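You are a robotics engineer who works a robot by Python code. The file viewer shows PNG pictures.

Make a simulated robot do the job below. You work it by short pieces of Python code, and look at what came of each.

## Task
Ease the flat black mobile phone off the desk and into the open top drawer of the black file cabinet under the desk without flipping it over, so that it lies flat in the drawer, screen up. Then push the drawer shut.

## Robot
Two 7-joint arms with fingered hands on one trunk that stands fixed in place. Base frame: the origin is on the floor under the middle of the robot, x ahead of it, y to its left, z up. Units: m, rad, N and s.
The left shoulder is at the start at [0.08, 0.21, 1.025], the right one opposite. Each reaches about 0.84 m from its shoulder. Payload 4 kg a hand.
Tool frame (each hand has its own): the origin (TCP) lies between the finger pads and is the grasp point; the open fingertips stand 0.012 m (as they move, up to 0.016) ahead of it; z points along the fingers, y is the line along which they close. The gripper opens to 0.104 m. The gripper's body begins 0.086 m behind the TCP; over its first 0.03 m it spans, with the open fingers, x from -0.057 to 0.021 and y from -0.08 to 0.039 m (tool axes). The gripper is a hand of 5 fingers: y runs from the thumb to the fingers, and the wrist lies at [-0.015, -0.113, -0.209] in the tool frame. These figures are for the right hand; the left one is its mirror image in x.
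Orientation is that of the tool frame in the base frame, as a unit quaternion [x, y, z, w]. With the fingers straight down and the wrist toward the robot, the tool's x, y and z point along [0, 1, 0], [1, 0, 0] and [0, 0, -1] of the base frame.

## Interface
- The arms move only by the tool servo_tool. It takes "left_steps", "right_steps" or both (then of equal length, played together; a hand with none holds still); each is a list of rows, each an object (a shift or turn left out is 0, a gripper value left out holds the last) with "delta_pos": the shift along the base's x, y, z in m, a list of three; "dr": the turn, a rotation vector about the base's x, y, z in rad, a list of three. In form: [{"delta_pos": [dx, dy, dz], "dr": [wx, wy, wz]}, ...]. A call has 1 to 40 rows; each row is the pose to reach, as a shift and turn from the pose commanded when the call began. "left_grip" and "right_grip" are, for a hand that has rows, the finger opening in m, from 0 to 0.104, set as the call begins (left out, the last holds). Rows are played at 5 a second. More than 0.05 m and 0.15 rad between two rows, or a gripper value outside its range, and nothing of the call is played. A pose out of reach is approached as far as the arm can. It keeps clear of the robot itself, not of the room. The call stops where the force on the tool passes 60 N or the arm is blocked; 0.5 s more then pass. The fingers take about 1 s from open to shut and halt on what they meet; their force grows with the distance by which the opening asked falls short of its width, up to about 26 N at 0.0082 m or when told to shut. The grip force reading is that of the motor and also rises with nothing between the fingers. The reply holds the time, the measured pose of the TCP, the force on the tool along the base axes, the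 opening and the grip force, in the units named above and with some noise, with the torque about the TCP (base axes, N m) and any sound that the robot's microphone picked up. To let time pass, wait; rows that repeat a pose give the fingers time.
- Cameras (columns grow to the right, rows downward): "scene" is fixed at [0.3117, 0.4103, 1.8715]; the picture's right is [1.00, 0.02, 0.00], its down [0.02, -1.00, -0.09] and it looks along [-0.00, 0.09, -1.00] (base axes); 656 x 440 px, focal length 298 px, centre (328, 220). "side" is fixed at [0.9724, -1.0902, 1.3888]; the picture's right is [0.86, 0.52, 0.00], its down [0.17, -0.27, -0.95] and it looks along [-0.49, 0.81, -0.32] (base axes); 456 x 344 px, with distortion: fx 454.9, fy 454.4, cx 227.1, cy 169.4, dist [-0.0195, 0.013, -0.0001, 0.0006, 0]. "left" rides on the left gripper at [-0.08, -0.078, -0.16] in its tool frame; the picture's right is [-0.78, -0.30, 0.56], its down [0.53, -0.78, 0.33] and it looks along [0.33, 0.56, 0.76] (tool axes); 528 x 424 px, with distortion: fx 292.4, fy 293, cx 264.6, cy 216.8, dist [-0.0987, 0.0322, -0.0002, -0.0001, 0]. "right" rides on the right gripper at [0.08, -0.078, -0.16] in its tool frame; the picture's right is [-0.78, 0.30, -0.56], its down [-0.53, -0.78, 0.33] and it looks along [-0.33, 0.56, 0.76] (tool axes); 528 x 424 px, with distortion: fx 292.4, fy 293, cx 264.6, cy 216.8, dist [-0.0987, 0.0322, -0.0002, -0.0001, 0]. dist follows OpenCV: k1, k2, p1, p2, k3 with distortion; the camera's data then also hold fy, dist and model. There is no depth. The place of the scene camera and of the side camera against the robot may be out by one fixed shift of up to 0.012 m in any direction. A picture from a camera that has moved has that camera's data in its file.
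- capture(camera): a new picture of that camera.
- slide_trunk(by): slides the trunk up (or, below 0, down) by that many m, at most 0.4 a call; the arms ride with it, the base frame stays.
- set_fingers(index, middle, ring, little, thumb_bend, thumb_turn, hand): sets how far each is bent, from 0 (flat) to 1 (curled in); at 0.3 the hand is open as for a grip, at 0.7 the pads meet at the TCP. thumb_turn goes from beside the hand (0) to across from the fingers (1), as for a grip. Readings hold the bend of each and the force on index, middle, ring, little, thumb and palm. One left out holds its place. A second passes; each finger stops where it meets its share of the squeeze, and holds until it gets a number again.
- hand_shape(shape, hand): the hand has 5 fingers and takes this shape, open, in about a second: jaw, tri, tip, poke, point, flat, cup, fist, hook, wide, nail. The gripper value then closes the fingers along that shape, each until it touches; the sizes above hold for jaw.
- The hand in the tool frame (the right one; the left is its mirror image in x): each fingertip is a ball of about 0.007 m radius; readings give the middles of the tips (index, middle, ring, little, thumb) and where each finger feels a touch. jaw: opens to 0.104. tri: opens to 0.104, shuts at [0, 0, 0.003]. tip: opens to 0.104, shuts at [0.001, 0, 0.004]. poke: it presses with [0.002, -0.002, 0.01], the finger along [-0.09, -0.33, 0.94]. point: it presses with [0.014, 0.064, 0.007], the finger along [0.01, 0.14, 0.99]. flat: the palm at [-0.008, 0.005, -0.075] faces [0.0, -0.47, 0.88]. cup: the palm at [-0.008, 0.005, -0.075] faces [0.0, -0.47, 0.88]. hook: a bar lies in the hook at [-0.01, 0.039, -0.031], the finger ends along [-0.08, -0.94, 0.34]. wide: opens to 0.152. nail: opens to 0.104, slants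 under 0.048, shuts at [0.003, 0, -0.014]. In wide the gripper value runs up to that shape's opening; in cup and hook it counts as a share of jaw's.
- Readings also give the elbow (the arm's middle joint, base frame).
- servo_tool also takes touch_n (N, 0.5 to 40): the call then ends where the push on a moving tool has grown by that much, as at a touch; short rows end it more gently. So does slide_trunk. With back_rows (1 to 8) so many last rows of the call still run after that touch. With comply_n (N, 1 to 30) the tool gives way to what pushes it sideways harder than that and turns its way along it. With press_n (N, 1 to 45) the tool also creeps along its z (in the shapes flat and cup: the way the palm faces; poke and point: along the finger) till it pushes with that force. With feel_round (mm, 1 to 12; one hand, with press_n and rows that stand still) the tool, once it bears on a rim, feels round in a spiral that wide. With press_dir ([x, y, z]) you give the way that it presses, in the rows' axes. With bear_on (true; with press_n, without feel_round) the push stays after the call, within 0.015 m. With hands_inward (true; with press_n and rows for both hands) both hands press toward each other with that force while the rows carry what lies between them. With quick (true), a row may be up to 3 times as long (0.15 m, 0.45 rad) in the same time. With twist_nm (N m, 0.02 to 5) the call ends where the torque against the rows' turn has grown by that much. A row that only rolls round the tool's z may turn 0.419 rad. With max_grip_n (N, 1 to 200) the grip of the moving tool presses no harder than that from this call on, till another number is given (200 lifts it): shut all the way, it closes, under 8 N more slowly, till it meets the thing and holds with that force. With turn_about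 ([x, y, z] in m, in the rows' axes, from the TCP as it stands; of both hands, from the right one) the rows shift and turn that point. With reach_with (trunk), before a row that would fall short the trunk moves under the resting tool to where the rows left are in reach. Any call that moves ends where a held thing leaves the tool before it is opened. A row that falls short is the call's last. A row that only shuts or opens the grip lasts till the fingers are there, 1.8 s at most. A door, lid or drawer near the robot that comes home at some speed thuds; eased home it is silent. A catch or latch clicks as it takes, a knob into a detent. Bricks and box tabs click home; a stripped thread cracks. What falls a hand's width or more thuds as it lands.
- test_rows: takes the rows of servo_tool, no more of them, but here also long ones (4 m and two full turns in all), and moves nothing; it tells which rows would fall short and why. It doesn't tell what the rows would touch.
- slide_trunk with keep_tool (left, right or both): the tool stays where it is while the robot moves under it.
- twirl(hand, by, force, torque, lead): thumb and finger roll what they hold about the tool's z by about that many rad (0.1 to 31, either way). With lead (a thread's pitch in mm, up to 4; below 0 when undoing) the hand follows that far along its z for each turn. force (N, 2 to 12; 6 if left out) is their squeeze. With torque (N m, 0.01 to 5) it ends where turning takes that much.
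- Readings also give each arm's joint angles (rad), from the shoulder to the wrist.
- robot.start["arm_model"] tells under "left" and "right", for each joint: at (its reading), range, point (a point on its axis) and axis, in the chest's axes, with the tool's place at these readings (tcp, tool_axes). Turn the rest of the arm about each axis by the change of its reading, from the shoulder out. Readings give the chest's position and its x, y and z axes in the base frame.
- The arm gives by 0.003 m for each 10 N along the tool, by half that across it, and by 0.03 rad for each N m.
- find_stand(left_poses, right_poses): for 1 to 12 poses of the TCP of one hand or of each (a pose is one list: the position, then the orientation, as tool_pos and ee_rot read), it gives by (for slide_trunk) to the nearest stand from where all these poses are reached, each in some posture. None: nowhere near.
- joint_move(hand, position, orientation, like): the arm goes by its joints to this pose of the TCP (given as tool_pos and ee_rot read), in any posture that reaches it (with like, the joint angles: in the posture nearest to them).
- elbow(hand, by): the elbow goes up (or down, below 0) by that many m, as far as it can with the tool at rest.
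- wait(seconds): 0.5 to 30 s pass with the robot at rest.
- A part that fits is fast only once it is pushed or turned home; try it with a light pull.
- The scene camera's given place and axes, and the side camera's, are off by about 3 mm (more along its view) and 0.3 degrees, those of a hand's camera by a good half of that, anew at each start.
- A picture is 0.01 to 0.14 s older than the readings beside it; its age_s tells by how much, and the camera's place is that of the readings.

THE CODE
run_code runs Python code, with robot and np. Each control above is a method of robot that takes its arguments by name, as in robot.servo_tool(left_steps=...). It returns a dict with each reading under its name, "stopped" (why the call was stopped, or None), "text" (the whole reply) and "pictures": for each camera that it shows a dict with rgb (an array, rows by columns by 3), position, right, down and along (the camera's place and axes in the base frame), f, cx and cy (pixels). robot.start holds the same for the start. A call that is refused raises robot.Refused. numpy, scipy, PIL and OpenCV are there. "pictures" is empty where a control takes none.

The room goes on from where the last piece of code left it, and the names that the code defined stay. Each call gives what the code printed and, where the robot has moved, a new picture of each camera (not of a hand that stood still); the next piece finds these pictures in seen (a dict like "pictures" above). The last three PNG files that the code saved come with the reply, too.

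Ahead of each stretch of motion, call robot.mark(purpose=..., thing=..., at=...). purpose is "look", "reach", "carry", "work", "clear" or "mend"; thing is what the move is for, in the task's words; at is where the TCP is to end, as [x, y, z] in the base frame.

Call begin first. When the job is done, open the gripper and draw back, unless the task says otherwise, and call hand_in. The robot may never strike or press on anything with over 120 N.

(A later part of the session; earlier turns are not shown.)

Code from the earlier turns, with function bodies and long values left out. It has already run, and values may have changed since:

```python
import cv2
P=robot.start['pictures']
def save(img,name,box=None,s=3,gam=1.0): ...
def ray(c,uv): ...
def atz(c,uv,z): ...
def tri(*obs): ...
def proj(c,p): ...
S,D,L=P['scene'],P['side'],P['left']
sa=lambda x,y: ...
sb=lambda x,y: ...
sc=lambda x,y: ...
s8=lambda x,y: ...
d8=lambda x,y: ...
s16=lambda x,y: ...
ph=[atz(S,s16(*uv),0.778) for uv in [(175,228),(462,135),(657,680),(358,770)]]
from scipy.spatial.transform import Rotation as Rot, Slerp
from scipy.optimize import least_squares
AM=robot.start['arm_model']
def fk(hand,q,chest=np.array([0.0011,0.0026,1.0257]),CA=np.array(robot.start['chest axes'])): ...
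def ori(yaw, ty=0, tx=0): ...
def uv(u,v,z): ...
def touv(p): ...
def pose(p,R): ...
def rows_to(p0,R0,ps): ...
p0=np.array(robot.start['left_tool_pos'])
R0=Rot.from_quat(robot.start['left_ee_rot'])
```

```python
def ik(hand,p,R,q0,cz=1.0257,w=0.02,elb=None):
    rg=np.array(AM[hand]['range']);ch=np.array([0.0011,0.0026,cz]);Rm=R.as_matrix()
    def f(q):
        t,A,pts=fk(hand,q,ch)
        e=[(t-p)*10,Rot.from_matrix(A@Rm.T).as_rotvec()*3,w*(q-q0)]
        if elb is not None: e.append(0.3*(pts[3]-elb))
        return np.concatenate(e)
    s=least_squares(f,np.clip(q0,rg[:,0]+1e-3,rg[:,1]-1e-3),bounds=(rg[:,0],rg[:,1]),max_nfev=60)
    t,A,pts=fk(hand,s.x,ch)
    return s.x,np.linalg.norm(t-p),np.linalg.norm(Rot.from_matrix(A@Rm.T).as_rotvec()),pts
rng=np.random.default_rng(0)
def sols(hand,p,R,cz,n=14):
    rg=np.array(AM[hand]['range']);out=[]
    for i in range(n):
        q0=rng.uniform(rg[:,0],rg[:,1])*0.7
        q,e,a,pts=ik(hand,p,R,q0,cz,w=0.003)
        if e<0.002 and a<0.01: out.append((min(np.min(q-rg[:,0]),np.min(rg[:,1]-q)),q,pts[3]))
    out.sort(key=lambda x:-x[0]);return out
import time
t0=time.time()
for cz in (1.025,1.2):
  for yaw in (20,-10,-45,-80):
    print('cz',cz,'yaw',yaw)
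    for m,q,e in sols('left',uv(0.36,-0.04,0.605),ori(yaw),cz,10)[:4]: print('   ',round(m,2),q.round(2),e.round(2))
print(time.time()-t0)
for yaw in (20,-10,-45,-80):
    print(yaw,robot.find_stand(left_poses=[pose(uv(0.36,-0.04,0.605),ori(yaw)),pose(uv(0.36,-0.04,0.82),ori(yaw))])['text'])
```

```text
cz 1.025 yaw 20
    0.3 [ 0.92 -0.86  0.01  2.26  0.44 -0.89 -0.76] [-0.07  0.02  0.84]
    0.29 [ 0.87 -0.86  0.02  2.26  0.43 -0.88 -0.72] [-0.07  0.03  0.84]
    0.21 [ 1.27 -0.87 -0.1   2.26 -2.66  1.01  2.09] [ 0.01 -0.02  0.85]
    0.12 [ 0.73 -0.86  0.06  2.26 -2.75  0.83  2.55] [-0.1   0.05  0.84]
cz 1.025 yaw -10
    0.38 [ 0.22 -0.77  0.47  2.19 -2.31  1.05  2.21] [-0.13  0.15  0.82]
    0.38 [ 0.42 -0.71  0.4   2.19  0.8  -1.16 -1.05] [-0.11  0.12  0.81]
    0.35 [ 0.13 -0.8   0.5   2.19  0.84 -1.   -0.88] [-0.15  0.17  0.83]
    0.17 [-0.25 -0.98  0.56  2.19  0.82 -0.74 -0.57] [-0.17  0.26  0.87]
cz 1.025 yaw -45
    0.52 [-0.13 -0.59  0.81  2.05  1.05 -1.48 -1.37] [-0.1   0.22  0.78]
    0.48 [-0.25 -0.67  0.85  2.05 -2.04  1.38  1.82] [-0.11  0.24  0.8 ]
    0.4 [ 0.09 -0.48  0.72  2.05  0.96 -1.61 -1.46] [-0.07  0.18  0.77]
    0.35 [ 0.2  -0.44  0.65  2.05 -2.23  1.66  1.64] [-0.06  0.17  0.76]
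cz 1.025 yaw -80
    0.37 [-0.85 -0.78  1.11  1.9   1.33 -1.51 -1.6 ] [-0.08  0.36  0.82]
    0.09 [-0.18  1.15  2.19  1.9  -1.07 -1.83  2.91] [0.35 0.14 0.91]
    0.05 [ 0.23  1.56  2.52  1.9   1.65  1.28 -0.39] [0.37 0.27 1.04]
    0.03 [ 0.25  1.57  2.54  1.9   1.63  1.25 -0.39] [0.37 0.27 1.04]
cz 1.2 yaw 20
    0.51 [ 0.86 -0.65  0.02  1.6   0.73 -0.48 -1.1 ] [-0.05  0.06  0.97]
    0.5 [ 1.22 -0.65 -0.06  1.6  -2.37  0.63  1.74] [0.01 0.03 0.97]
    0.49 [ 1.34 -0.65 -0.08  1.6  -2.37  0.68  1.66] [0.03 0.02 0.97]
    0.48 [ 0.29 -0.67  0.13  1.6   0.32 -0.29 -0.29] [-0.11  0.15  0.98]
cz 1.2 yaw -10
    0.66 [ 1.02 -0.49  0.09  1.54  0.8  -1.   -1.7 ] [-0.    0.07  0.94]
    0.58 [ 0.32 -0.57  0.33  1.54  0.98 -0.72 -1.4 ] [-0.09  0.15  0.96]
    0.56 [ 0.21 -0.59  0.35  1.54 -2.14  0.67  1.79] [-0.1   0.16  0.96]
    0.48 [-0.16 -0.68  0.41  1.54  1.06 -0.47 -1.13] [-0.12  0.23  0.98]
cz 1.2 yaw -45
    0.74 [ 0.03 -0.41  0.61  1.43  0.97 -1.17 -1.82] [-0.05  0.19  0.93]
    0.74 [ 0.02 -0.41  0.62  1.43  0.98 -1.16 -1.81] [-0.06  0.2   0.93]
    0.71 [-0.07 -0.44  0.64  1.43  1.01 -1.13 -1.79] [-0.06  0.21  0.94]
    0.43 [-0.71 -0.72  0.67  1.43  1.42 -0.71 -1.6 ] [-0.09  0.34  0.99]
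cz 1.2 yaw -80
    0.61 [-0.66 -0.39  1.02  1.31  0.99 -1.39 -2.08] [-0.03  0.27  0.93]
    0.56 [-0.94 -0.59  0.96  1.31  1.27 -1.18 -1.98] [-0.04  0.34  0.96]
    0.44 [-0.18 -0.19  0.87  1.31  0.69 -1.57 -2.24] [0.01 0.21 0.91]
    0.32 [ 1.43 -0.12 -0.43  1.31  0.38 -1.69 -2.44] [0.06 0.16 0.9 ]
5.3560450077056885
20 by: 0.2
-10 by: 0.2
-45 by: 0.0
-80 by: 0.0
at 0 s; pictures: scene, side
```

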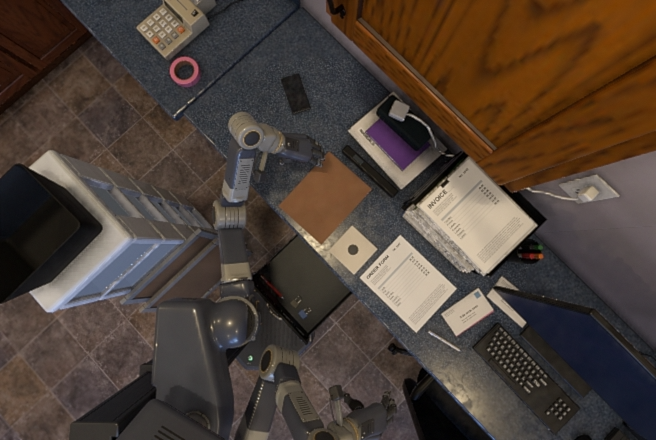

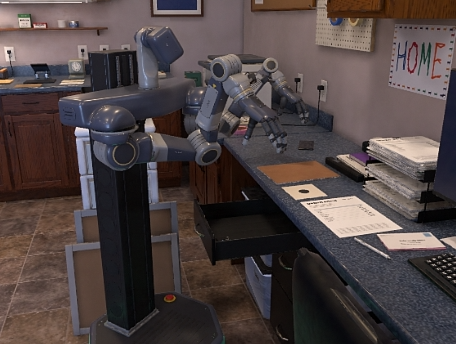

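```python
from scipy.interpolate import PchipInterpolator
st={'left':(np.array(robot.start['left_tool_pos']),Rot.from_quat(robot.start['left_ee_rot'])),
    'right':(np.array(robot.start['right_tool_pos']),Rot.from_quat(robot.start['right_ee_rot']))}
def path(hand,wps,n,ease=True,start=None):
    p0,R0=start or st[hand]
    ps=[p0]+[np.array(w[0],float) for w in wps];Rs=[R0]+[w[1] for w in wps]
    d=[0]
    for i in range(1,len(ps)):
        d.append(d[-1]+max(np.linalg.norm(ps[i]-ps[i-1]),0.25*(Rs[i]*Rs[i-1].inv()).magnitude(),1e-5))
    d=np.array(d)/d[-1]
    fp=PchipInterpolator(d,np.array(ps));fr=PchipInterpolator(d,np.array([(R*R0.inv()).as_rotvec() for R in Rs]))
    s=np.arange(1,n+1)/n
    if ease: s=0.7*(3*s*s-2*s**3)+0.3*s
    return [{'delta_pos':list(map(float,fp(x)-p0)),'dr':list(map(float,fr(x)))} for x in s]
def show(r,hand='left'):
    print('t',r['t'],'stopped',r['stopped'])
    for k in ('tool_pos','ee_rot','contact_force','moment','grip_width','grip_force','finger forces','fingertips','joint angles','elbow'):
        print(' ',k,r.get(hand+'_'+k))
    print('  chest',r.get('chest position'))
    for l in r['text'].split('\n'):
        if not (l.startswith('left_') or l.startswith('right_') or l.startswith('chest') or l.startswith('t:') or l.startswith('trunk')) or 'touch' in l: print('  >',l)
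def meas(r,hand='left'): return np.array(r[hand+'_tool_pos']),Rot.from_quat(r[hand+'_ee_rot'])
def tips(r,hand='left'):
    p,R=meas(r,hand);return p+R.apply(np.array(r[hand+'_fingertips']))
def go(hand,wps,n,ease=True,hold=0,**kw):
    rows=path(hand,wps,n,ease);rows+= [rows[-1]]*hold
    r=robot.servo_tool(**{hand+'_steps':rows},**kw)
    if r['stopped'] or 'press_n' in kw or 'comply_n' in kw: st[hand]=meas(r,hand)
    else: st[hand]=(np.array(wps[-1][0],float),wps[-1][1])
    show(r,hand);return r
W=[((0.197,0.915,0.835),ori(20,42,6))]
print(robot.test_rows(left_steps=path('left',W+[((0.19,0.945,0.787),ori(20,42,6))],14))['text'])
robot.mark(purpose='reach',thing='mobile phone',at=[0.197,0.915,0.835])
r=go('left',W,12,left_grip=0.022)
print(tips(r))
```

```text
every row is in reach
left fingertips at the last pose, as now bent (base frame): [[0.246, 0.958, 0.786], [0.243, 0.971, 0.797], [0.24, 0.981, 0.811], [0.235, 0.978, 0.835], [0.133, 0.93, 0.782]]
t 3.5 stopped None
  tool_pos [0.198, 0.9145, 0.8363]
  ee_rot [0.551, 0.752, 0.244, -0.267]
  contact_force [0.0, 0.0, -0.9]
  moment [0.01, 0.01, 0.01]
  grip_width 0.0225
  grip_force 0.1
  finger forces [0.1, 0.0, 0.0, 0.0, 0.0, 0.1]
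  fingertips [[-0.0063, 0.0177, 0.0038], [0.011, 0.0186, 0.0041], [0.0272, 0.0181, -0.0004], [0.0438, 0.0215, -0.0123], [-0.0004, -0.0192, 0.0031]]
  joint angles [1.639, 1.166, -0.349, 0.742, 0.766, -0.962, -1.426]
  elbow [0.0546, 0.4786, 0.8865]
  chest [0.0012, 0.0029, 1.023]
  > left joints allow a turn about the tool's z of: [0.524, -2.618]
[[0.216  0.9175 0.8306]
 [0.2125 0.93   0.842 ]
 [0.2086 0.9382 0.8561]
 [0.2093 0.9428 0.8763]
 [0.1793 0.911  0.8323]]
at 4 s; pictures: scene, left, side
```

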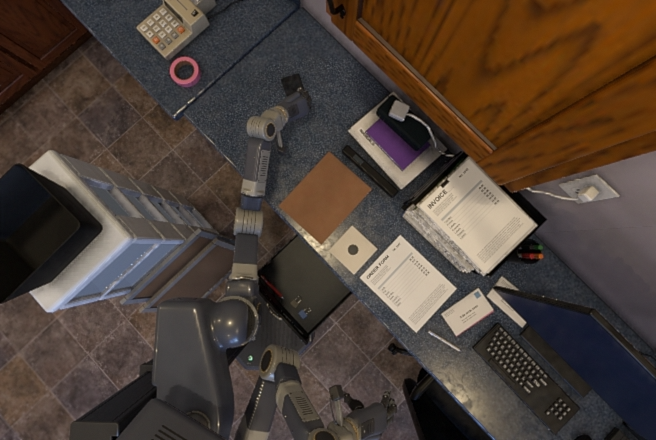

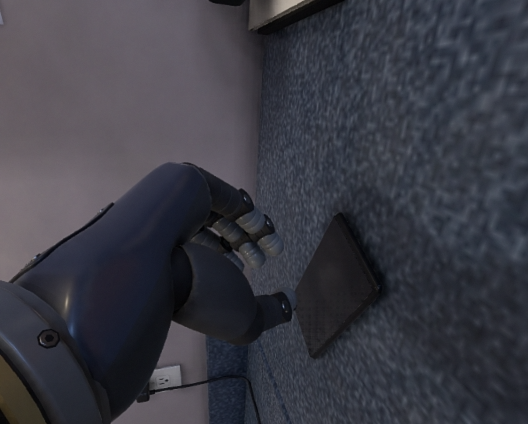

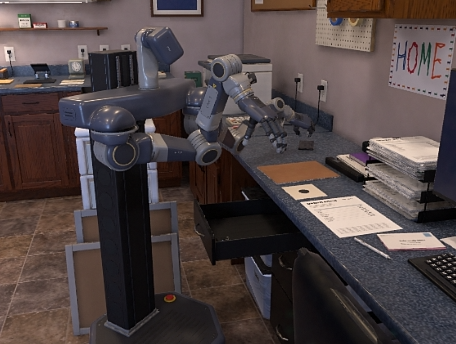

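```python
L2=seen['left'];S2=seen['scene']
print({a:b for a,b in L2.items() if a!='rgb'})
save(L2['rgb'],'a.png',(270,195,400,370),7,0.45)
save(S2['rgb'],'b.png',(230,60,330,180),8,0.6)
```

```text
{'position': array([0.1641, 0.7311, 0.8934]), 'right': array([-0.1635, -0.2548, -0.9531]), 'down': array([-0.9228,  0.381 ,  0.0564]), 'along': array([ 0.3487,  0.8888, -0.2974]), 'f': 292.4, 'cx': 264.6, 'cy': 216.8, 'fy': 293.0, 'dist': array([-0.0987,  0.0322, -0.0002, -0.0001,  0.    ]), 'model': 'radial', 'age_s': 0.026}
at 4 s; pictures: a.png, b.png
```

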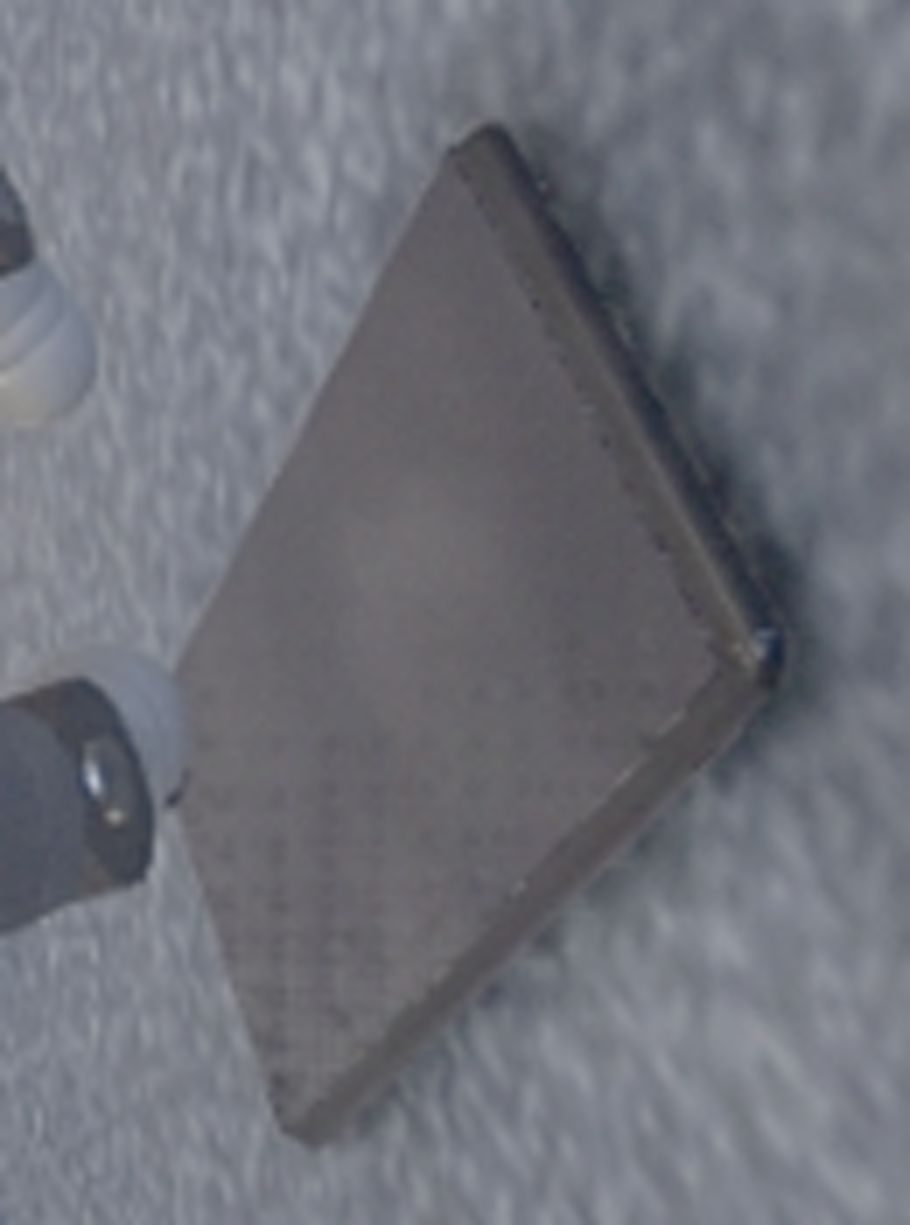

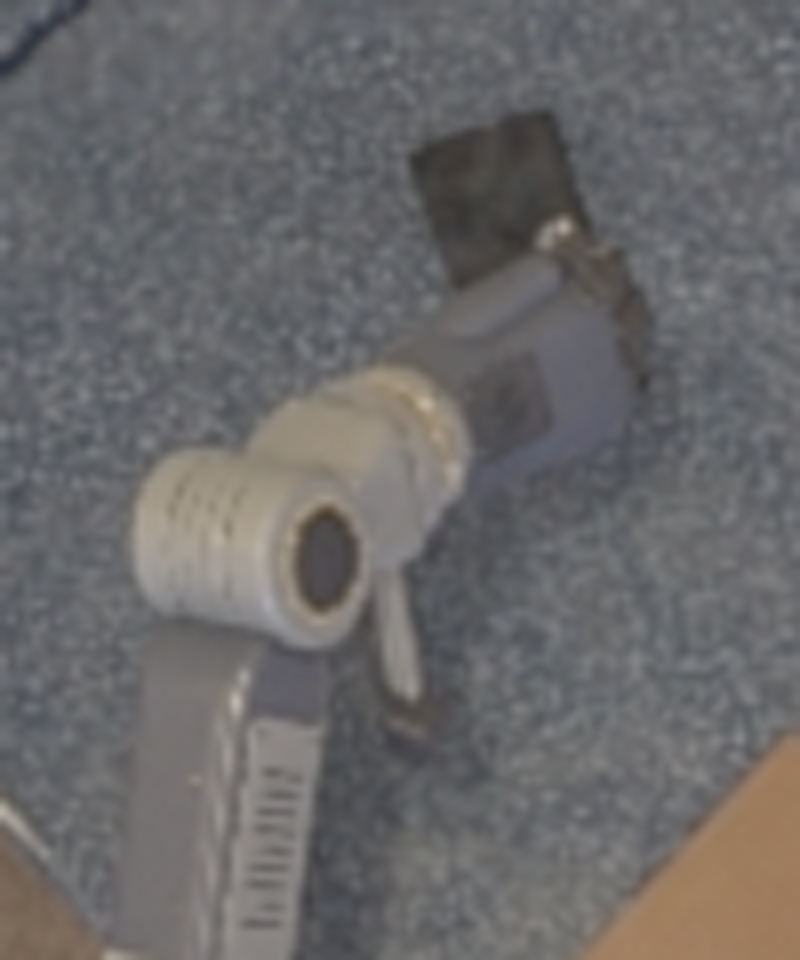

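```python
l7=lambda x,y:(270+(x+.5)/7-.5,195+(y+.5)/7-.5)
l8=lambda x,y:(130+(x+.5)/8-.5,350+(y+.5)/8-.5)
a=tri((L,l8(735,515)),(L2,l7(748,655)));print('near-left highlight',a)
b=tri((L,l8(570,175)),(L2,l7(455,150)));print('near-right top',b)
print('near-left bottom',tri((L,l8(752,525)),(L2,l7(785,672))))
print('near-right bottom',tri((L,l8(590,168)),(L2,l7(505,125))))
for z in (0.765,0.77,0.775,0.78):
    c=[atz(L2,l7(*q),z) for q in [(452,152),(722,655),(278,1128)]]
    print(z,np.array(c).round(4).tolist(),np.linalg.norm(c[0]-c[1]),np.linalg.norm(c[2]-c[1]),np.degrees(np.arctan2(*(c[2]-c[1])[1::-1])),np.degrees(np.arctan2(*(c[0]-c[1])[1::-1])))
for t in tips(r): print(proj(L2,t),(proj(L2,t)-[270,195])*7)
```

```text
near-left highlight (array([0.1758, 0.9174, 0.7553]), [0.0, 0.0])
near-right top (array([0.2406, 0.9328, 0.7646]), [0.0004, 0.0004])
near-left bottom (array([0.1735, 0.9179, 0.7509]), [0.0001, 0.0001])
near-right bottom (array([0.2429, 0.9342, 0.7565]), [0.0007, 0.0007])
0.765 [[0.2401, 0.9332, 0.765], [0.1757, 0.9084, 0.765], [0.1258, 1.0478, 0.765]] 0.06907696265690662 0.1480451777616361 109.69950132754688 21.072264542881303
0.77 [[0.2372, 0.9254, 0.77], [0.1752, 0.9015, 0.77], [0.1273, 1.0354, 0.77]] 0.06638704978085885 0.14228017862761613 109.69950132754687 21.072264542881303
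0.775 [[0.2342, 0.9175, 0.775], [0.1748, 0.8946, 0.775], [0.1288, 1.0231, 0.775]] 0.06369713690481107 0.1365151794935961 109.69950132754686 21.072264542881303
0.78 [[0.2313, 0.9096, 0.78], [0.1743, 0.8877, 0.78], [0.1303, 1.0108, 0.78]] 0.06100722402876333 0.13075018035957595 109.69950132754686 21.072264542881296
[270.2531 245.0247] [  1.7714 350.1728]
[251.181  256.2249] [-131.7331  428.574 ]
[230.6788 266.2836] [-275.2484  498.9851]
[202.057  269.6562] [-475.601   522.5936]
[280.2083 297.8113] [ 71.4579 719.6791]
at 4 s; pictures: none, as the robot has not moved
```

```python
Rc=ori(20,42,9)
c=np.array([0.199,0.947])
print(robot.test_rows(left_steps=path('left',[((*c,0.79),Rc),((*c,0.768),Rc)],8))['text'])
print(robot.test_rows(left_steps=path('left',[((*c,0.79),Rc),((*c,0.776),Rc),((0.125,0.72,0.775),ori(8,5,2))],30))['text'])
robot.mark(purpose='reach',thing='mobile phone',at=[0.199,0.947,0.776])
r=go('left',[((0.199,0.940,0.803),Rc),((*c,0.789),Rc)],5)
r=go('left',[((*c,0.766),Rc)],8,ease=False,touch_n=2.5)
print(tips(r))
```

```text
every row is in reach
left fingertips at the last pose, as now bent (base frame): [[0.217, 0.95, 0.764], [0.213, 0.961, 0.776], [0.21, 0.97, 0.789], [0.209, 0.974, 0.809], [0.18, 0.944, 0.765]]
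every row is in reach
left fingertips at the last pose, as now bent (base frame): [[0.143, 0.717, 0.772], [0.141, 0.733, 0.774], [0.139, 0.749, 0.779], [0.139, 0.764, 0.793], [0.106, 0.717, 0.772]]
t 5.1 stopped None
  tool_pos [0.1988, 0.947, 0.7899]
  ee_rot [0.557, 0.746, 0.264, -0.252]
  contact_force [0.8, -0.4, 0.0]
  moment [0.0, 0.0, -0.01]
  grip_width 0.0225
  grip_force 0.0
  finger forces [0.0, 0.0, 0.0, 0.0, 0.0, 0.1]
  fingertips [[-0.0063, 0.0177, 0.0038], [0.011, 0.0186, 0.0041], [0.0272, 0.0181, -0.0004], [0.0438, 0.0215, -0.0123], [-0.0004, -0.0192, 0.0031]]
  joint angles [1.578, 1.255, -0.253, 0.367, 0.939, -0.789, -1.749]
  elbow [0.0734, 0.4875, 0.9118]
  chest [0.0012, 0.003, 1.023]
  > left joints allow a turn about the tool's z of: [0.175, -1.047]
t 6.6 stopped stopped in row 5 (left hand): the force on the tool changed by as much as was asked; the commanded pose now lies on the row's line, as far along as the tool got
  tool_pos [0.1987, 0.9475, 0.7817]
  ee_rot [0.557, 0.746, 0.264, -0.252]
  contact_force [0.5, -0.1, 2.3]
  moment [0.01, 0.0, 0.02]
  grip_width 0.0207
  grip_force 0.0
  finger forces [0.1, 0.1, 0.1, 0.0, 1.6, 0.1]
  fingertips [[-0.0063, 0.0177, 0.0038], [0.011, 0.0186, 0.0041], [0.0272, 0.0181, -0.0004], [0.0438, 0.0215, -0.0123], [0.0009, -0.0192, 0.0028]]
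  joint angles [1.576, 1.25, -0.244, 0.351, 0.944, -0.777, -1.772]
  elbow [0.0753, 0.4905, 0.9095]
  chest [0.0012, 0.0027, 1.023]
  > left_touch: [-, -, -, -, [-0.0031, -0.0215, 0.0129]]
  > left joints allow a turn about the tool's z of: [0.175, -1.047]
  > stopped in row 5 (left hand): the force on the tool changed by as much as was asked; the commanded pose now lies on the row's line, as far along as the tool got
[[0.217  0.9499 0.7767]
 [0.2135 0.9624 0.7882]
 [0.2093 0.9706 0.8023]
 [0.2094 0.9749 0.8225]
 [0.1797 0.9454 0.7781]]
at 7 s; pictures: scene, left, side
```

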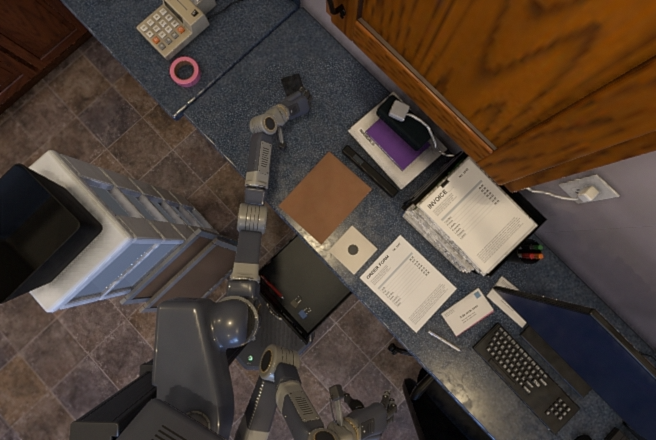

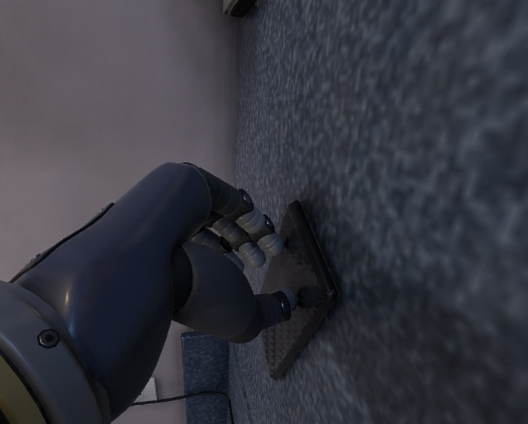

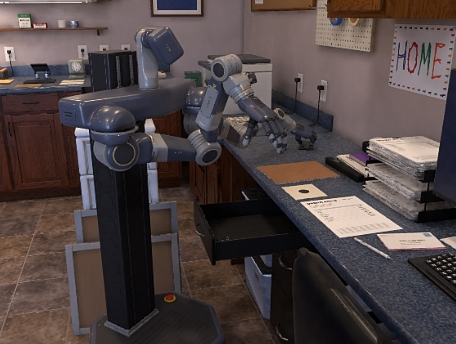

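```python
L3=seen['left']
save(L3['rgb'],'a.png',(220,185,360,390),6,0.45)
p,R=meas(r);print(p+R.apply([-0.0031,-0.0215,0.0129]))
print(r.keys()); print(r['left_touch'])
for t in tips(r): print((proj(L3,t)-[220,185])*6)
```

```text
[0.1777 0.9489 0.7677]
dict_keys(['stopped', 'text', 't', 'left_tool_pos', 'left_ee_rot', 'left_contact_force', 'left_moment', 'left_grip_width', 'left_grip_force', 'left_shape', 'left_bend', 'left_finger forces', 'left_fingertips', 'left_touch', 'left_joint angles', 'left_elbow', 'right_tool_pos', 'right_ee_rot', 'right_contact_force', 'right_moment', 'right_grip_width', 'right_grip_force', 'right_shape', 'right_bend', 'right_finger forces', 'right_fingertips', 'right_joint angles', 'right_elbow', "left joints allow a turn about the tool's z of", 'trunk travel left (down, up)', 'chest position', 'chest axes', 'stopped in row 5 (left hand)', 'pictures'])
[None, None, None, None, [-0.0031, -0.0215, 0.0129]]
[320.9887 371.0433]
[207.1057 437.3082]
[ 85.1438 497.1674]
[-84.8957 517.6305]
[371.3646 690.1925]
at 7 s; pictures: a.png
```

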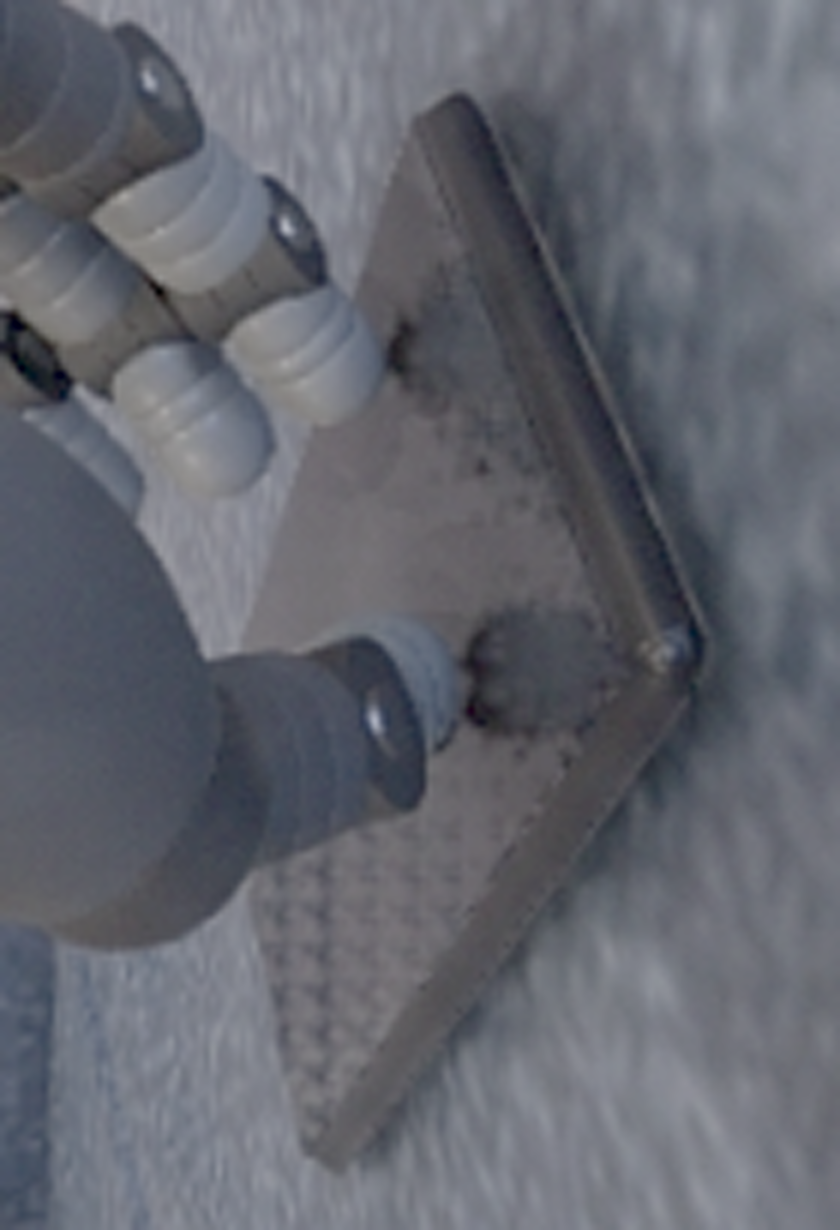

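```python
st['left']=(np.array([0.199,0.947,0.781]),Rc)
W=[((0.120,0.718,0.781),ori(8,5,0))]
rows=[{'delta_pos':[0,0,0],'dr':[0,0,0]}]*2+path('left',W,20)
print(robot.test_rows(left_steps=rows)['text'])
robot.mark(purpose='work',thing='mobile phone',at=[0.120,0.718,0.781])
r=robot.servo_tool(left_steps=rows,press_n=5,press_dir=[0,0,-1])
st['left']=meas(r);show(r);print(tips(r))
```

```text
every row is in reach
left fingertips at the last pose, as now bent (base frame): [[0.138, 0.715, 0.777], [0.136, 0.731, 0.779], [0.134, 0.747, 0.784], [0.134, 0.762, 0.797], [0.1, 0.716, 0.779]]
t 11.5 stopped None
  tool_pos [0.119, 0.719, 0.7726]
  ee_rot [0.656, 0.754, 0.029, -0.033]
  contact_force [0.9, 1.2, 3.4]
  moment [0.04, -0.06, 0.04]
  grip_width 0.0231
  grip_force 0.2
  finger forces [3.7, 0.0, 0.1, 0.0, 0.2, 0.0]
  fingertips [[-0.0059, 0.0186, 0.0041], [0.011, 0.0186, 0.0041], [0.0272, 0.0181, -0.0004], [0.0438, 0.0215, -0.0123], [-0.0002, -0.0193, 0.0029]]
  joint angles [1.864, 0.963, -0.278, 1.086, 0.902, -1.785, -1.262]
  elbow [0.0072, 0.4352, 0.8346]
  chest [0.0016, 0.0033, 1.0223]
  > left_touch: [[-0.0099, 0.0193, 0.0118], -, -, -, -]
  > left joints allow a turn about the tool's z of: [1.222, -4.014]
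[[0.1382 0.7161 0.768 ]
 [0.1359 0.7328 0.7695]
 [0.1332 0.7483 0.7754]
 [0.1344 0.7641 0.7887]
 [0.0999 0.7164 0.7697]]
at 12 s; pictures: scene, left, side
```

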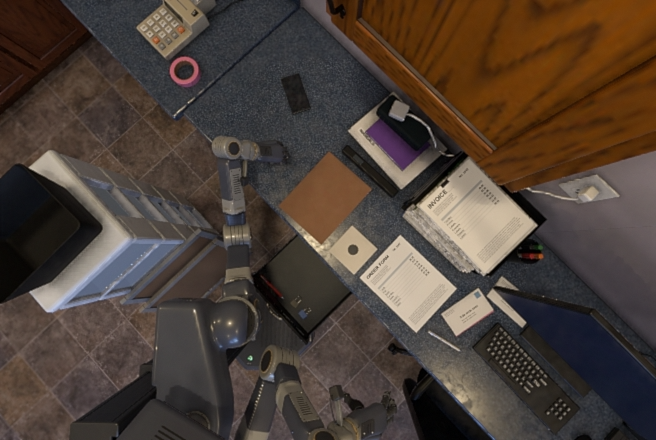

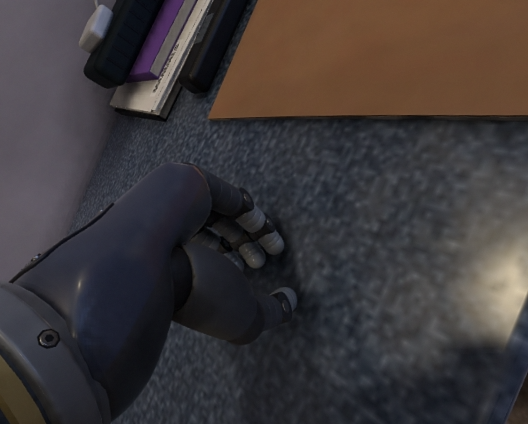

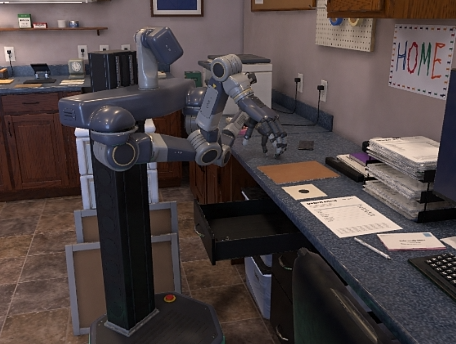

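```python
S4=seen['scene']
a=np.concatenate([S['rgb'][65:125,270:325],S4['rgb'][65:125,270:325]],1)
save(a,'a.png',None,12,0.6)
def phone_fit(c,box):
    g=c['rgb'][box[1]:box[3],box[0]:box[2]].astype(float)
    g=cv2.resize(g,None,fx=8,fy=8,interpolation=cv2.INTER_CUBIC)
    b=cv2.GaussianBlur(g[...,2],(0,0),4)
    th=(np.percentile(b,8)+np.percentile(b,60))/2
    m=(b<th).astype(np.uint8)
    n,lab,stt,cen=cv2.connectedComponentsWithStats(m);k=1+np.argmax(stt[1:,4])
    ys,xs=np.nonzero(lab==k)
    pts=np.array([atz(c,(box[0]+(x+.5)/8-.5,box[1]+(y+.5)/8-.5),0.776)[:2] for x,y in zip(xs[::20],ys[::20])])
    w,v=np.linalg.eigh(np.cov(pts.T))
    return pts.mean(0),np.sqrt(12*w),np.degrees(np.arctan2(v[1,1],v[0,1]))%180
print(phone_fit(S,(270,65,325,125)));print(phone_fit(S4,(270,65,325,125)))
print(r['text'])
```

```text
(array([0.1731, 0.9907]), array([0.0752, 0.1538]), np.float64(109.92815519659976))
(array([0.173 , 0.9907]), array([0.0753, 0.1529]), np.float64(109.74944414767448))
t: 11.5
left_tool_pos: [0.119, 0.719, 0.7726]
left_ee_rot: [0.656, 0.754, 0.029, -0.033]
left_contact_force: [0.9, 1.2, 3.4]
left_moment: [0.04, -0.06, 0.04]
left_grip_width: 0.0231
left_grip_force: 0.2
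left_shape: jaw
left_bend: [0.61, 0.62, 0.61, 0.61, 0.61, 1.0]
left_finger forces: [3.7, 0.0, 0.1, 0.0, 0.2, 0.0]
left_fingertips: [[-0.0059, 0.0186, 0.0041], [0.011, 0.0186, 0.0041], [0.0272, 0.0181, -0.0004], [0.0438, 0.0215, -0.0123], [-0.0002, -0.0193, 0.0029]]
left_touch: [[-0.0099, 0.0193, 0.0118], -, -, -, -]
left_joint angles: [1.864, 0.963, -0.278, 1.086, 0.902, -1.785, -1.262]
left_elbow: [0.0072, 0.4352, 0.8346]
right_tool_pos: [0.4283, 0.0157, 1.0341]
right_ee_rot: [0.706, 0.709, -0.002, 0.0]
right_contact_force: [0.5, -0.3, -0.4]
right_moment: [0.02, -0.01, 0.03]
right_grip_width: 0.1034
right_grip_force: 0.1
right_shape: jaw
right_bend: [0.3, 0.3, 0.3, 0.3, 0.3, 0.97]
right_finger forces: [0.1, 0.0, 0.1, 0.0, 0.0, 0.0]
right_fingertips: [[0.007, 0.0577, 0.0031], [-0.011, 0.059, 0.0041], [-0.028, 0.059, 0.0002], [-0.0427, 0.0572, -0.0191], [-0.0002, -0.059, 0.0022]]
right_joint angles: [-1.175, 1.482, 0.504, 1.63, -1.258, -2.012, -0.19]
right_elbow: [0.1882, 0.0684, 0.98]
left joints allow a turn about the tool's z of: [1.222, -4.014]
trunk travel left (down, up): [-0.399, 0.441]
chest position: [0.0016, 0.0033, 1.0223]
chest axes: [[1.0, 0.0, -0.0011], [0.0, 1.0, -0.002], [0.0011, 0.002, 1.0]]
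at 12 s; pictures: a.png
```

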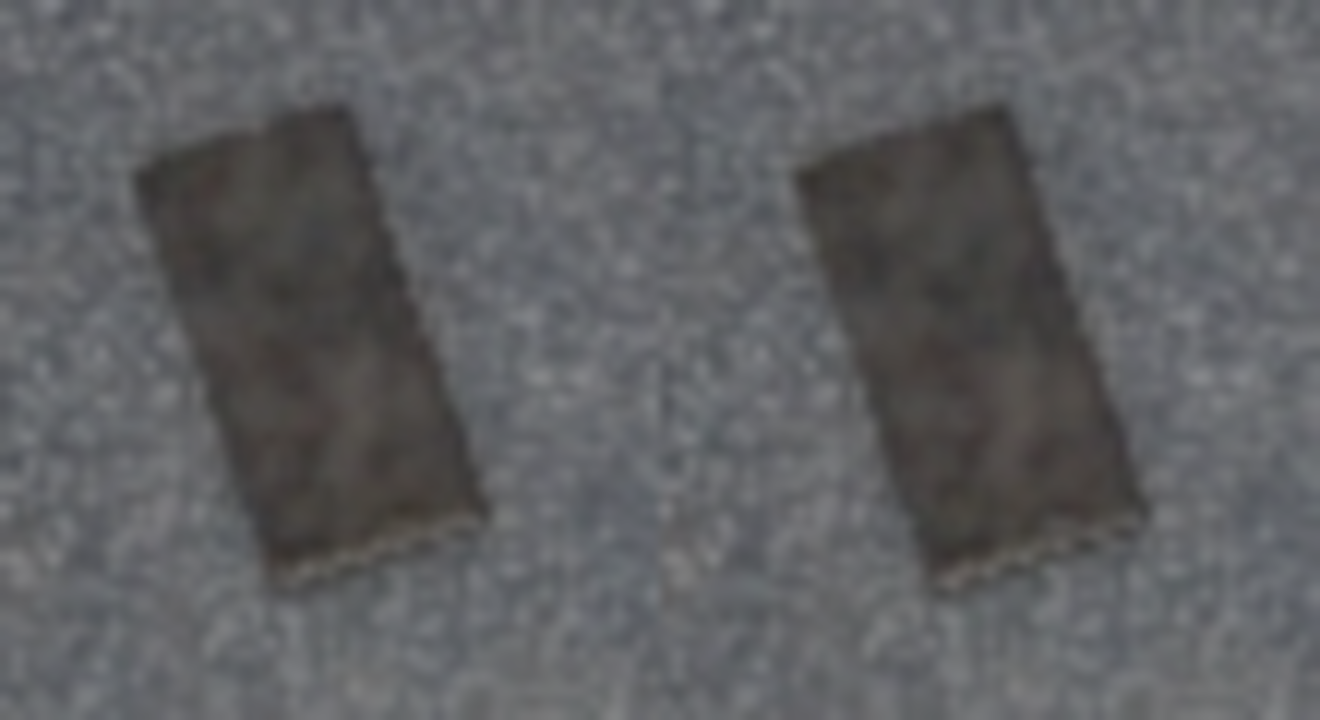

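```python
Rp=ori(20,44,2.5)
c=np.array([0.198,0.9415])
W=[((0.130,0.74,0.800),ori(9,8,0)),((0.195,0.905,0.805),ori(19,39,2)),((*c,0.792),Rp)]
print(robot.test_rows(left_steps=path('left',W+[((*c,0.772),Rp)],16))['text'])
```

```text
every row is in reach
left fingertips at the last pose, as now bent (base frame): [[0.217, 0.945, 0.763], [0.212, 0.956, 0.775], [0.21, 0.964, 0.789], [0.21, 0.968, 0.808], [0.18, 0.936, 0.766]]
at 12 s; pictures: scene, side
```

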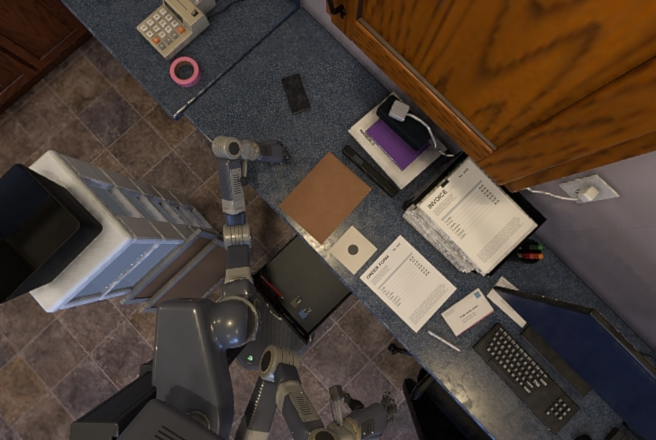

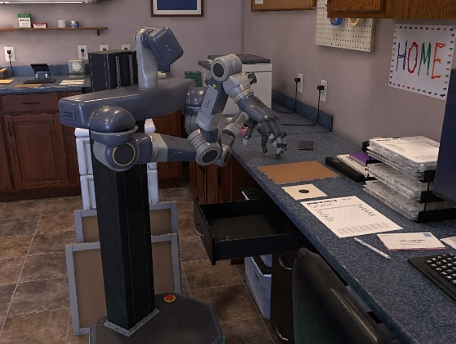

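```python
W=[((0.122,0.728,0.795),ori(8,6,0)),((0.193,0.895,0.808),ori(19,38,2)),((*c,0.793),Rp)]
robot.mark(purpose='mend',thing='mobile phone',at=[0.198,0.9415,0.776])
r=go('left',W,13,left_grip=0.092)
print(tips(r))
```

```text
t 14.6 stopped None
  tool_pos [0.1989, 0.9397, 0.7894]
  ee_rot [0.539, 0.754, 0.231, -0.296]
  contact_force [-0.6, 0.3, -0.5]
  moment [-0.02, -0.04, 0.05]
  grip_width 0.0935
  grip_force 0.1
  finger forces [0.0, 0.1, 0.1, 0.0, 0.0, 0.0]
  fingertips [[-0.0063, 0.053, 0.0046], [0.0112, 0.0532, 0.0041], [0.0275, 0.0536, 0.0], [0.0428, 0.0521, -0.017], [0.0003, -0.0534, 0.0034]]
  joint angles [1.517, 1.182, -0.108, 0.524, 0.576, -0.817, -1.566]
  elbow [0.0916, 0.4796, 0.8915]
  chest [0.001, 0.0018, 1.0225]
  > left joints allow a turn about the tool's z of: [0.349, -0.873]
[[0.2499 0.9551 0.7833]
 [0.2459 0.9666 0.7958]
 [0.2431 0.975  0.8101]
 [0.2413 0.9736 0.8329]
 [0.1474 0.9255 0.7856]]
at 15 s; pictures: scene, left, side
```

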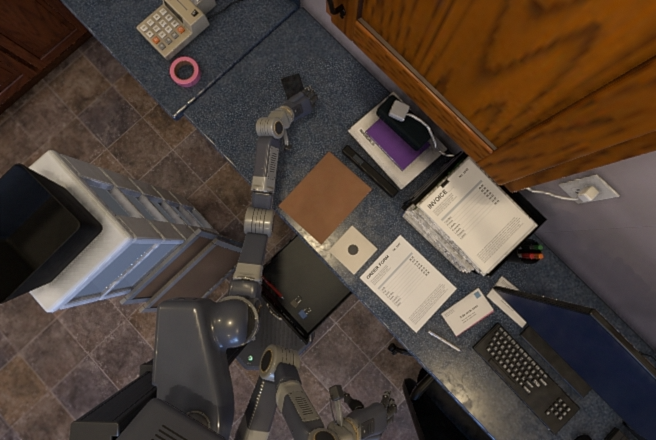

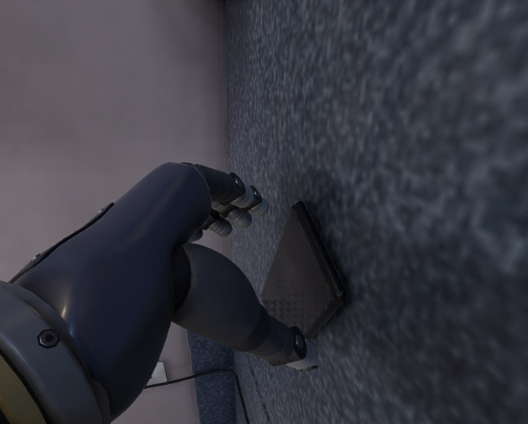

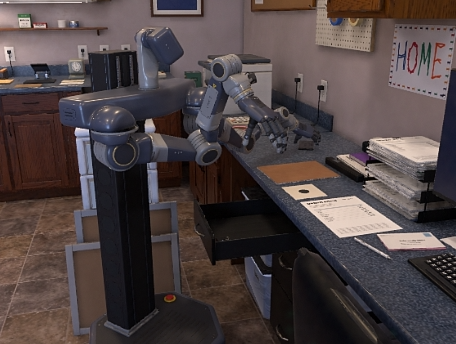

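```python
L5=seen['left']
save(L5['rgb'],'a.png',(220,175,370,390),6,0.45)
st['left']=meas(r)
m6=lambda x,y:(220+(x+.5)/6-.5,185+(y+.5)/6-.5)
print(tri((L,l8(735,515)),(L2,l7(748,655)),(L3,m6(660,652))))
print(tri((L,l8(570,175)),(L2,l7(455,150)),(L3,m6(414,125))))
for q in [(414,125),(622,660),(303,1150)]: print(atz(L3,m6(*q),0.768),atz(L3,m6(*q),0.765))
for pt in [(0.2384,0.9285,0.768),(0.1754,0.9043,0.768),(0.2401, 0.9332, 0.765), (0.1757, 0.9084, 0.765)]: print((proj(L5,pt)-[220,175])*6)
```

```text
(array([0.1758, 0.9118, 0.7606]), [0.0006, 0.001, 0.0007])
(array([0.2395, 0.9298, 0.7674]), [0.0007, 0.0008, 0.0006])
[0.2393 0.9301 0.768 ] [0.2428 0.9373 0.765 ]
[0.1753 0.9058 0.768 ] [0.176  0.9119 0.765 ]
[0.1259 1.0431 0.768 ] [0.1246 1.0551 0.765 ]
[439.3487 199.1102]
[682.6664 737.9218]
[446.1647 197.8785]
[689.5988 732.3124]
at 15 s; pictures: a.png
```

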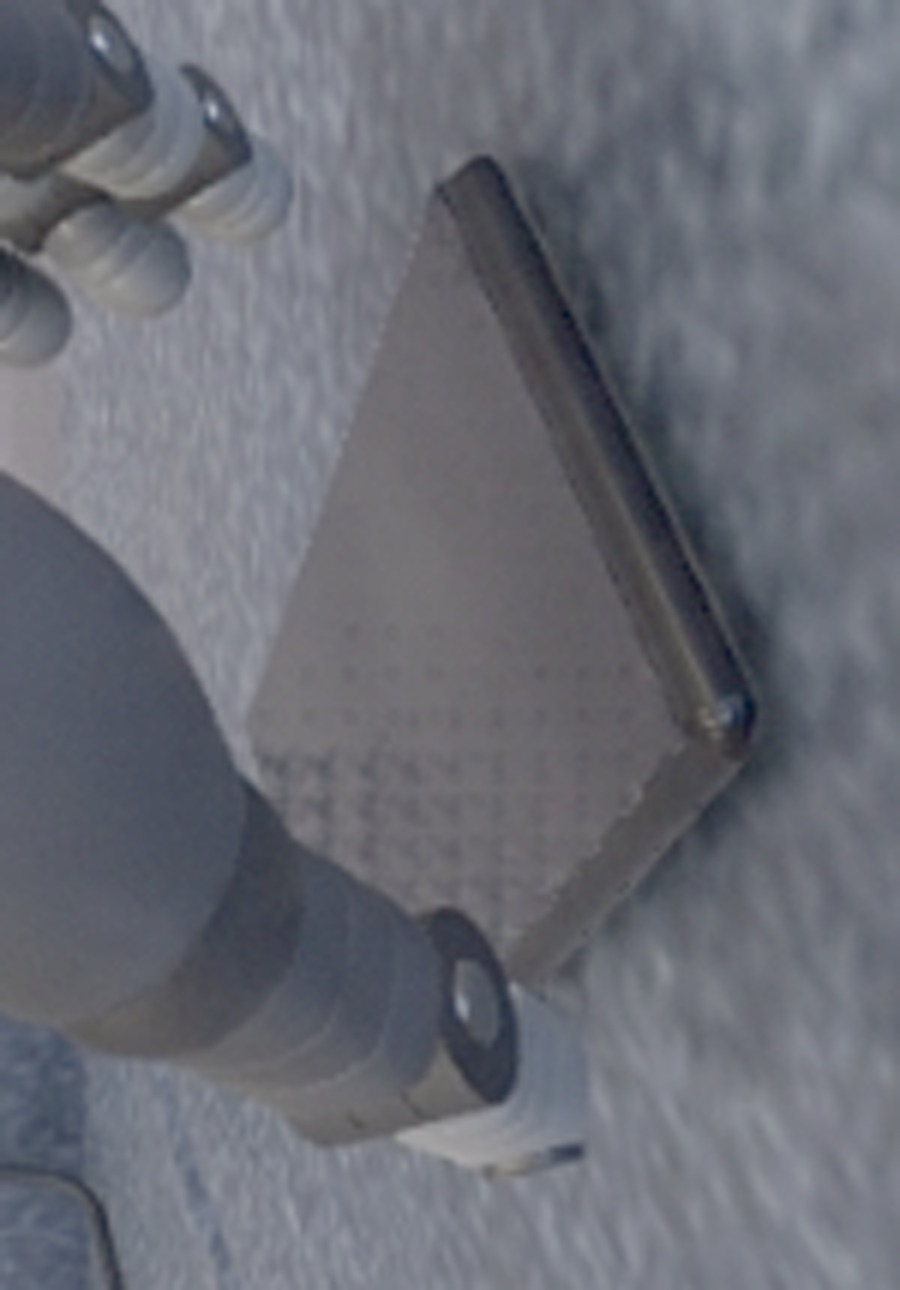

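```python
p,R=st['left']
r=go('left',[((0.198,0.9425,0.769),R)],7,ease=False,touch_n=2)
print(tips(r))
if r['stopped'] and r['left_tool_pos'][2]<0.7795:
    r=robot.servo_tool(left_steps=[{'delta_pos':[0,0,0.0005]}]*3,left_grip=0.064,max_grip_n=10)
    show(r);print(tips(r));st['left']=meas(r)
```

```text
t 16.3 stopped None
  tool_pos [0.1986, 0.9425, 0.7725]
  ee_rot [0.539, 0.754, 0.232, -0.296]
  contact_force [0.1, 0.1, 2.0]
  moment [0.03, -0.09, -0.06]
  grip_width 0.0934
  grip_force 0.1
  finger forces [2.0, 0.0, 0.0, 0.0, 0.3, 0.0]
  fingertips [[-0.0063, 0.053, 0.0046], [0.0112, 0.0532, 0.0041], [0.0275, 0.0536, 0.0], [0.0428, 0.0521, -0.017], [0.0003, -0.0534, 0.0034]]
  joint angles [1.511, 1.176, -0.096, 0.466, 0.604, -0.764, -1.62]
  elbow [0.096, 0.481, 0.8913]
  chest [0.0009, 0.0014, 1.0226]
  > left_touch: [[-0.0103, 0.059, 0.0096], -, -, -, -]
  > left joints allow a turn about the tool's z of: [0.175, -0.873]
[[0.2496 0.9578 0.7664]
 [0.2456 0.9694 0.779 ]
 [0.2428 0.9778 0.7933]
 [0.241  0.9763 0.8161]
 [0.1471 0.9283 0.7686]]
at 16 s; pictures: scene, left, side
```

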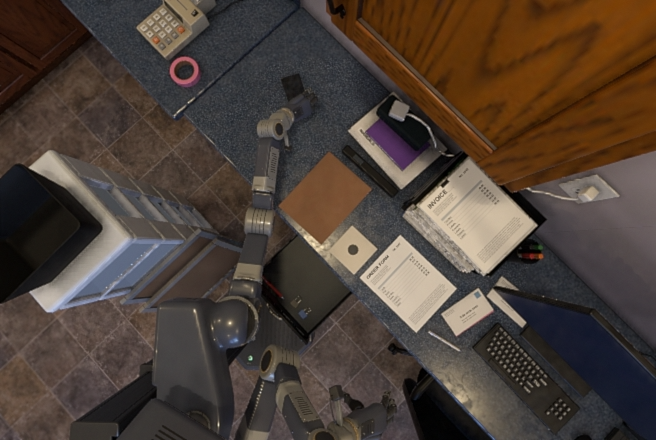

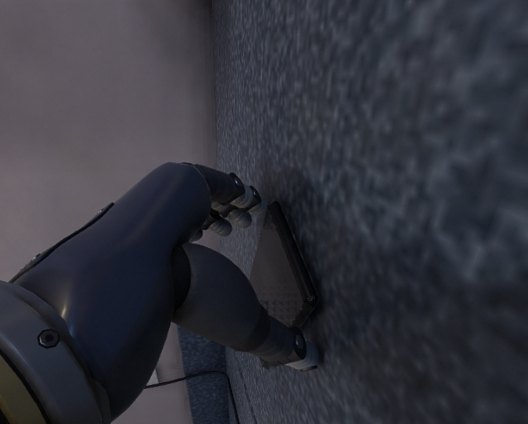

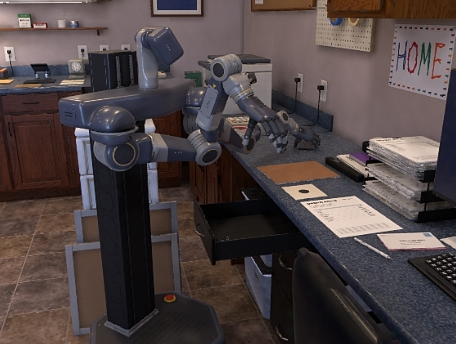

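```python
r=robot.servo_tool(left_steps=[{'delta_pos':[0,0,0.001]},{'delta_pos':[0,0,0.002]},{'delta_pos':[0,0,0.002]},{'delta_pos':[0,0,0.002]}],left_grip=0.063,max_grip_n=10)
show(r);print(tips(r));st['left']=meas(r)
```

```text
t 17.6 stopped None
  tool_pos [0.1958, 0.9438, 0.773]
  ee_rot [0.537, 0.755, 0.232, -0.295]
  contact_force [-0.7, 0.8, 2.3]
  moment [0.04, -0.07, 0.06]
  grip_width 0.0657
  grip_force 10.1
  finger forces [10.1, 0.1, 0.1, 0.1, 8.4, 0.0]
  fingertips [[-0.0055, 0.0454, 0.0017], [0.0119, 0.0371, 0.0025], [0.0272, 0.0366, -0.0005], [0.0423, 0.0371, -0.0117], [0.0001, -0.0404, 0.0032]]
  joint angles [1.513, 1.18, -0.094, 0.461, 0.604, -0.763, -1.62]
  elbow [0.0936, 0.481, 0.8934]
  chest [0.0008, 0.0014, 1.0225]
  > left_touch: [[-0.0062, 0.0431, 0.0042], -, -, -, [0.0002, -0.0367, 0.0042]]
  > left joints allow a turn about the tool's z of: [0.175, -0.873]
[[0.2399 0.9555 0.7695]
 [0.2275 0.9652 0.7807]
 [0.2238 0.9733 0.7935]
 [0.2228 0.9762 0.812 ]
 [0.1568 0.9333 0.7694]]
at 18 s; pictures: scene, left, side
```

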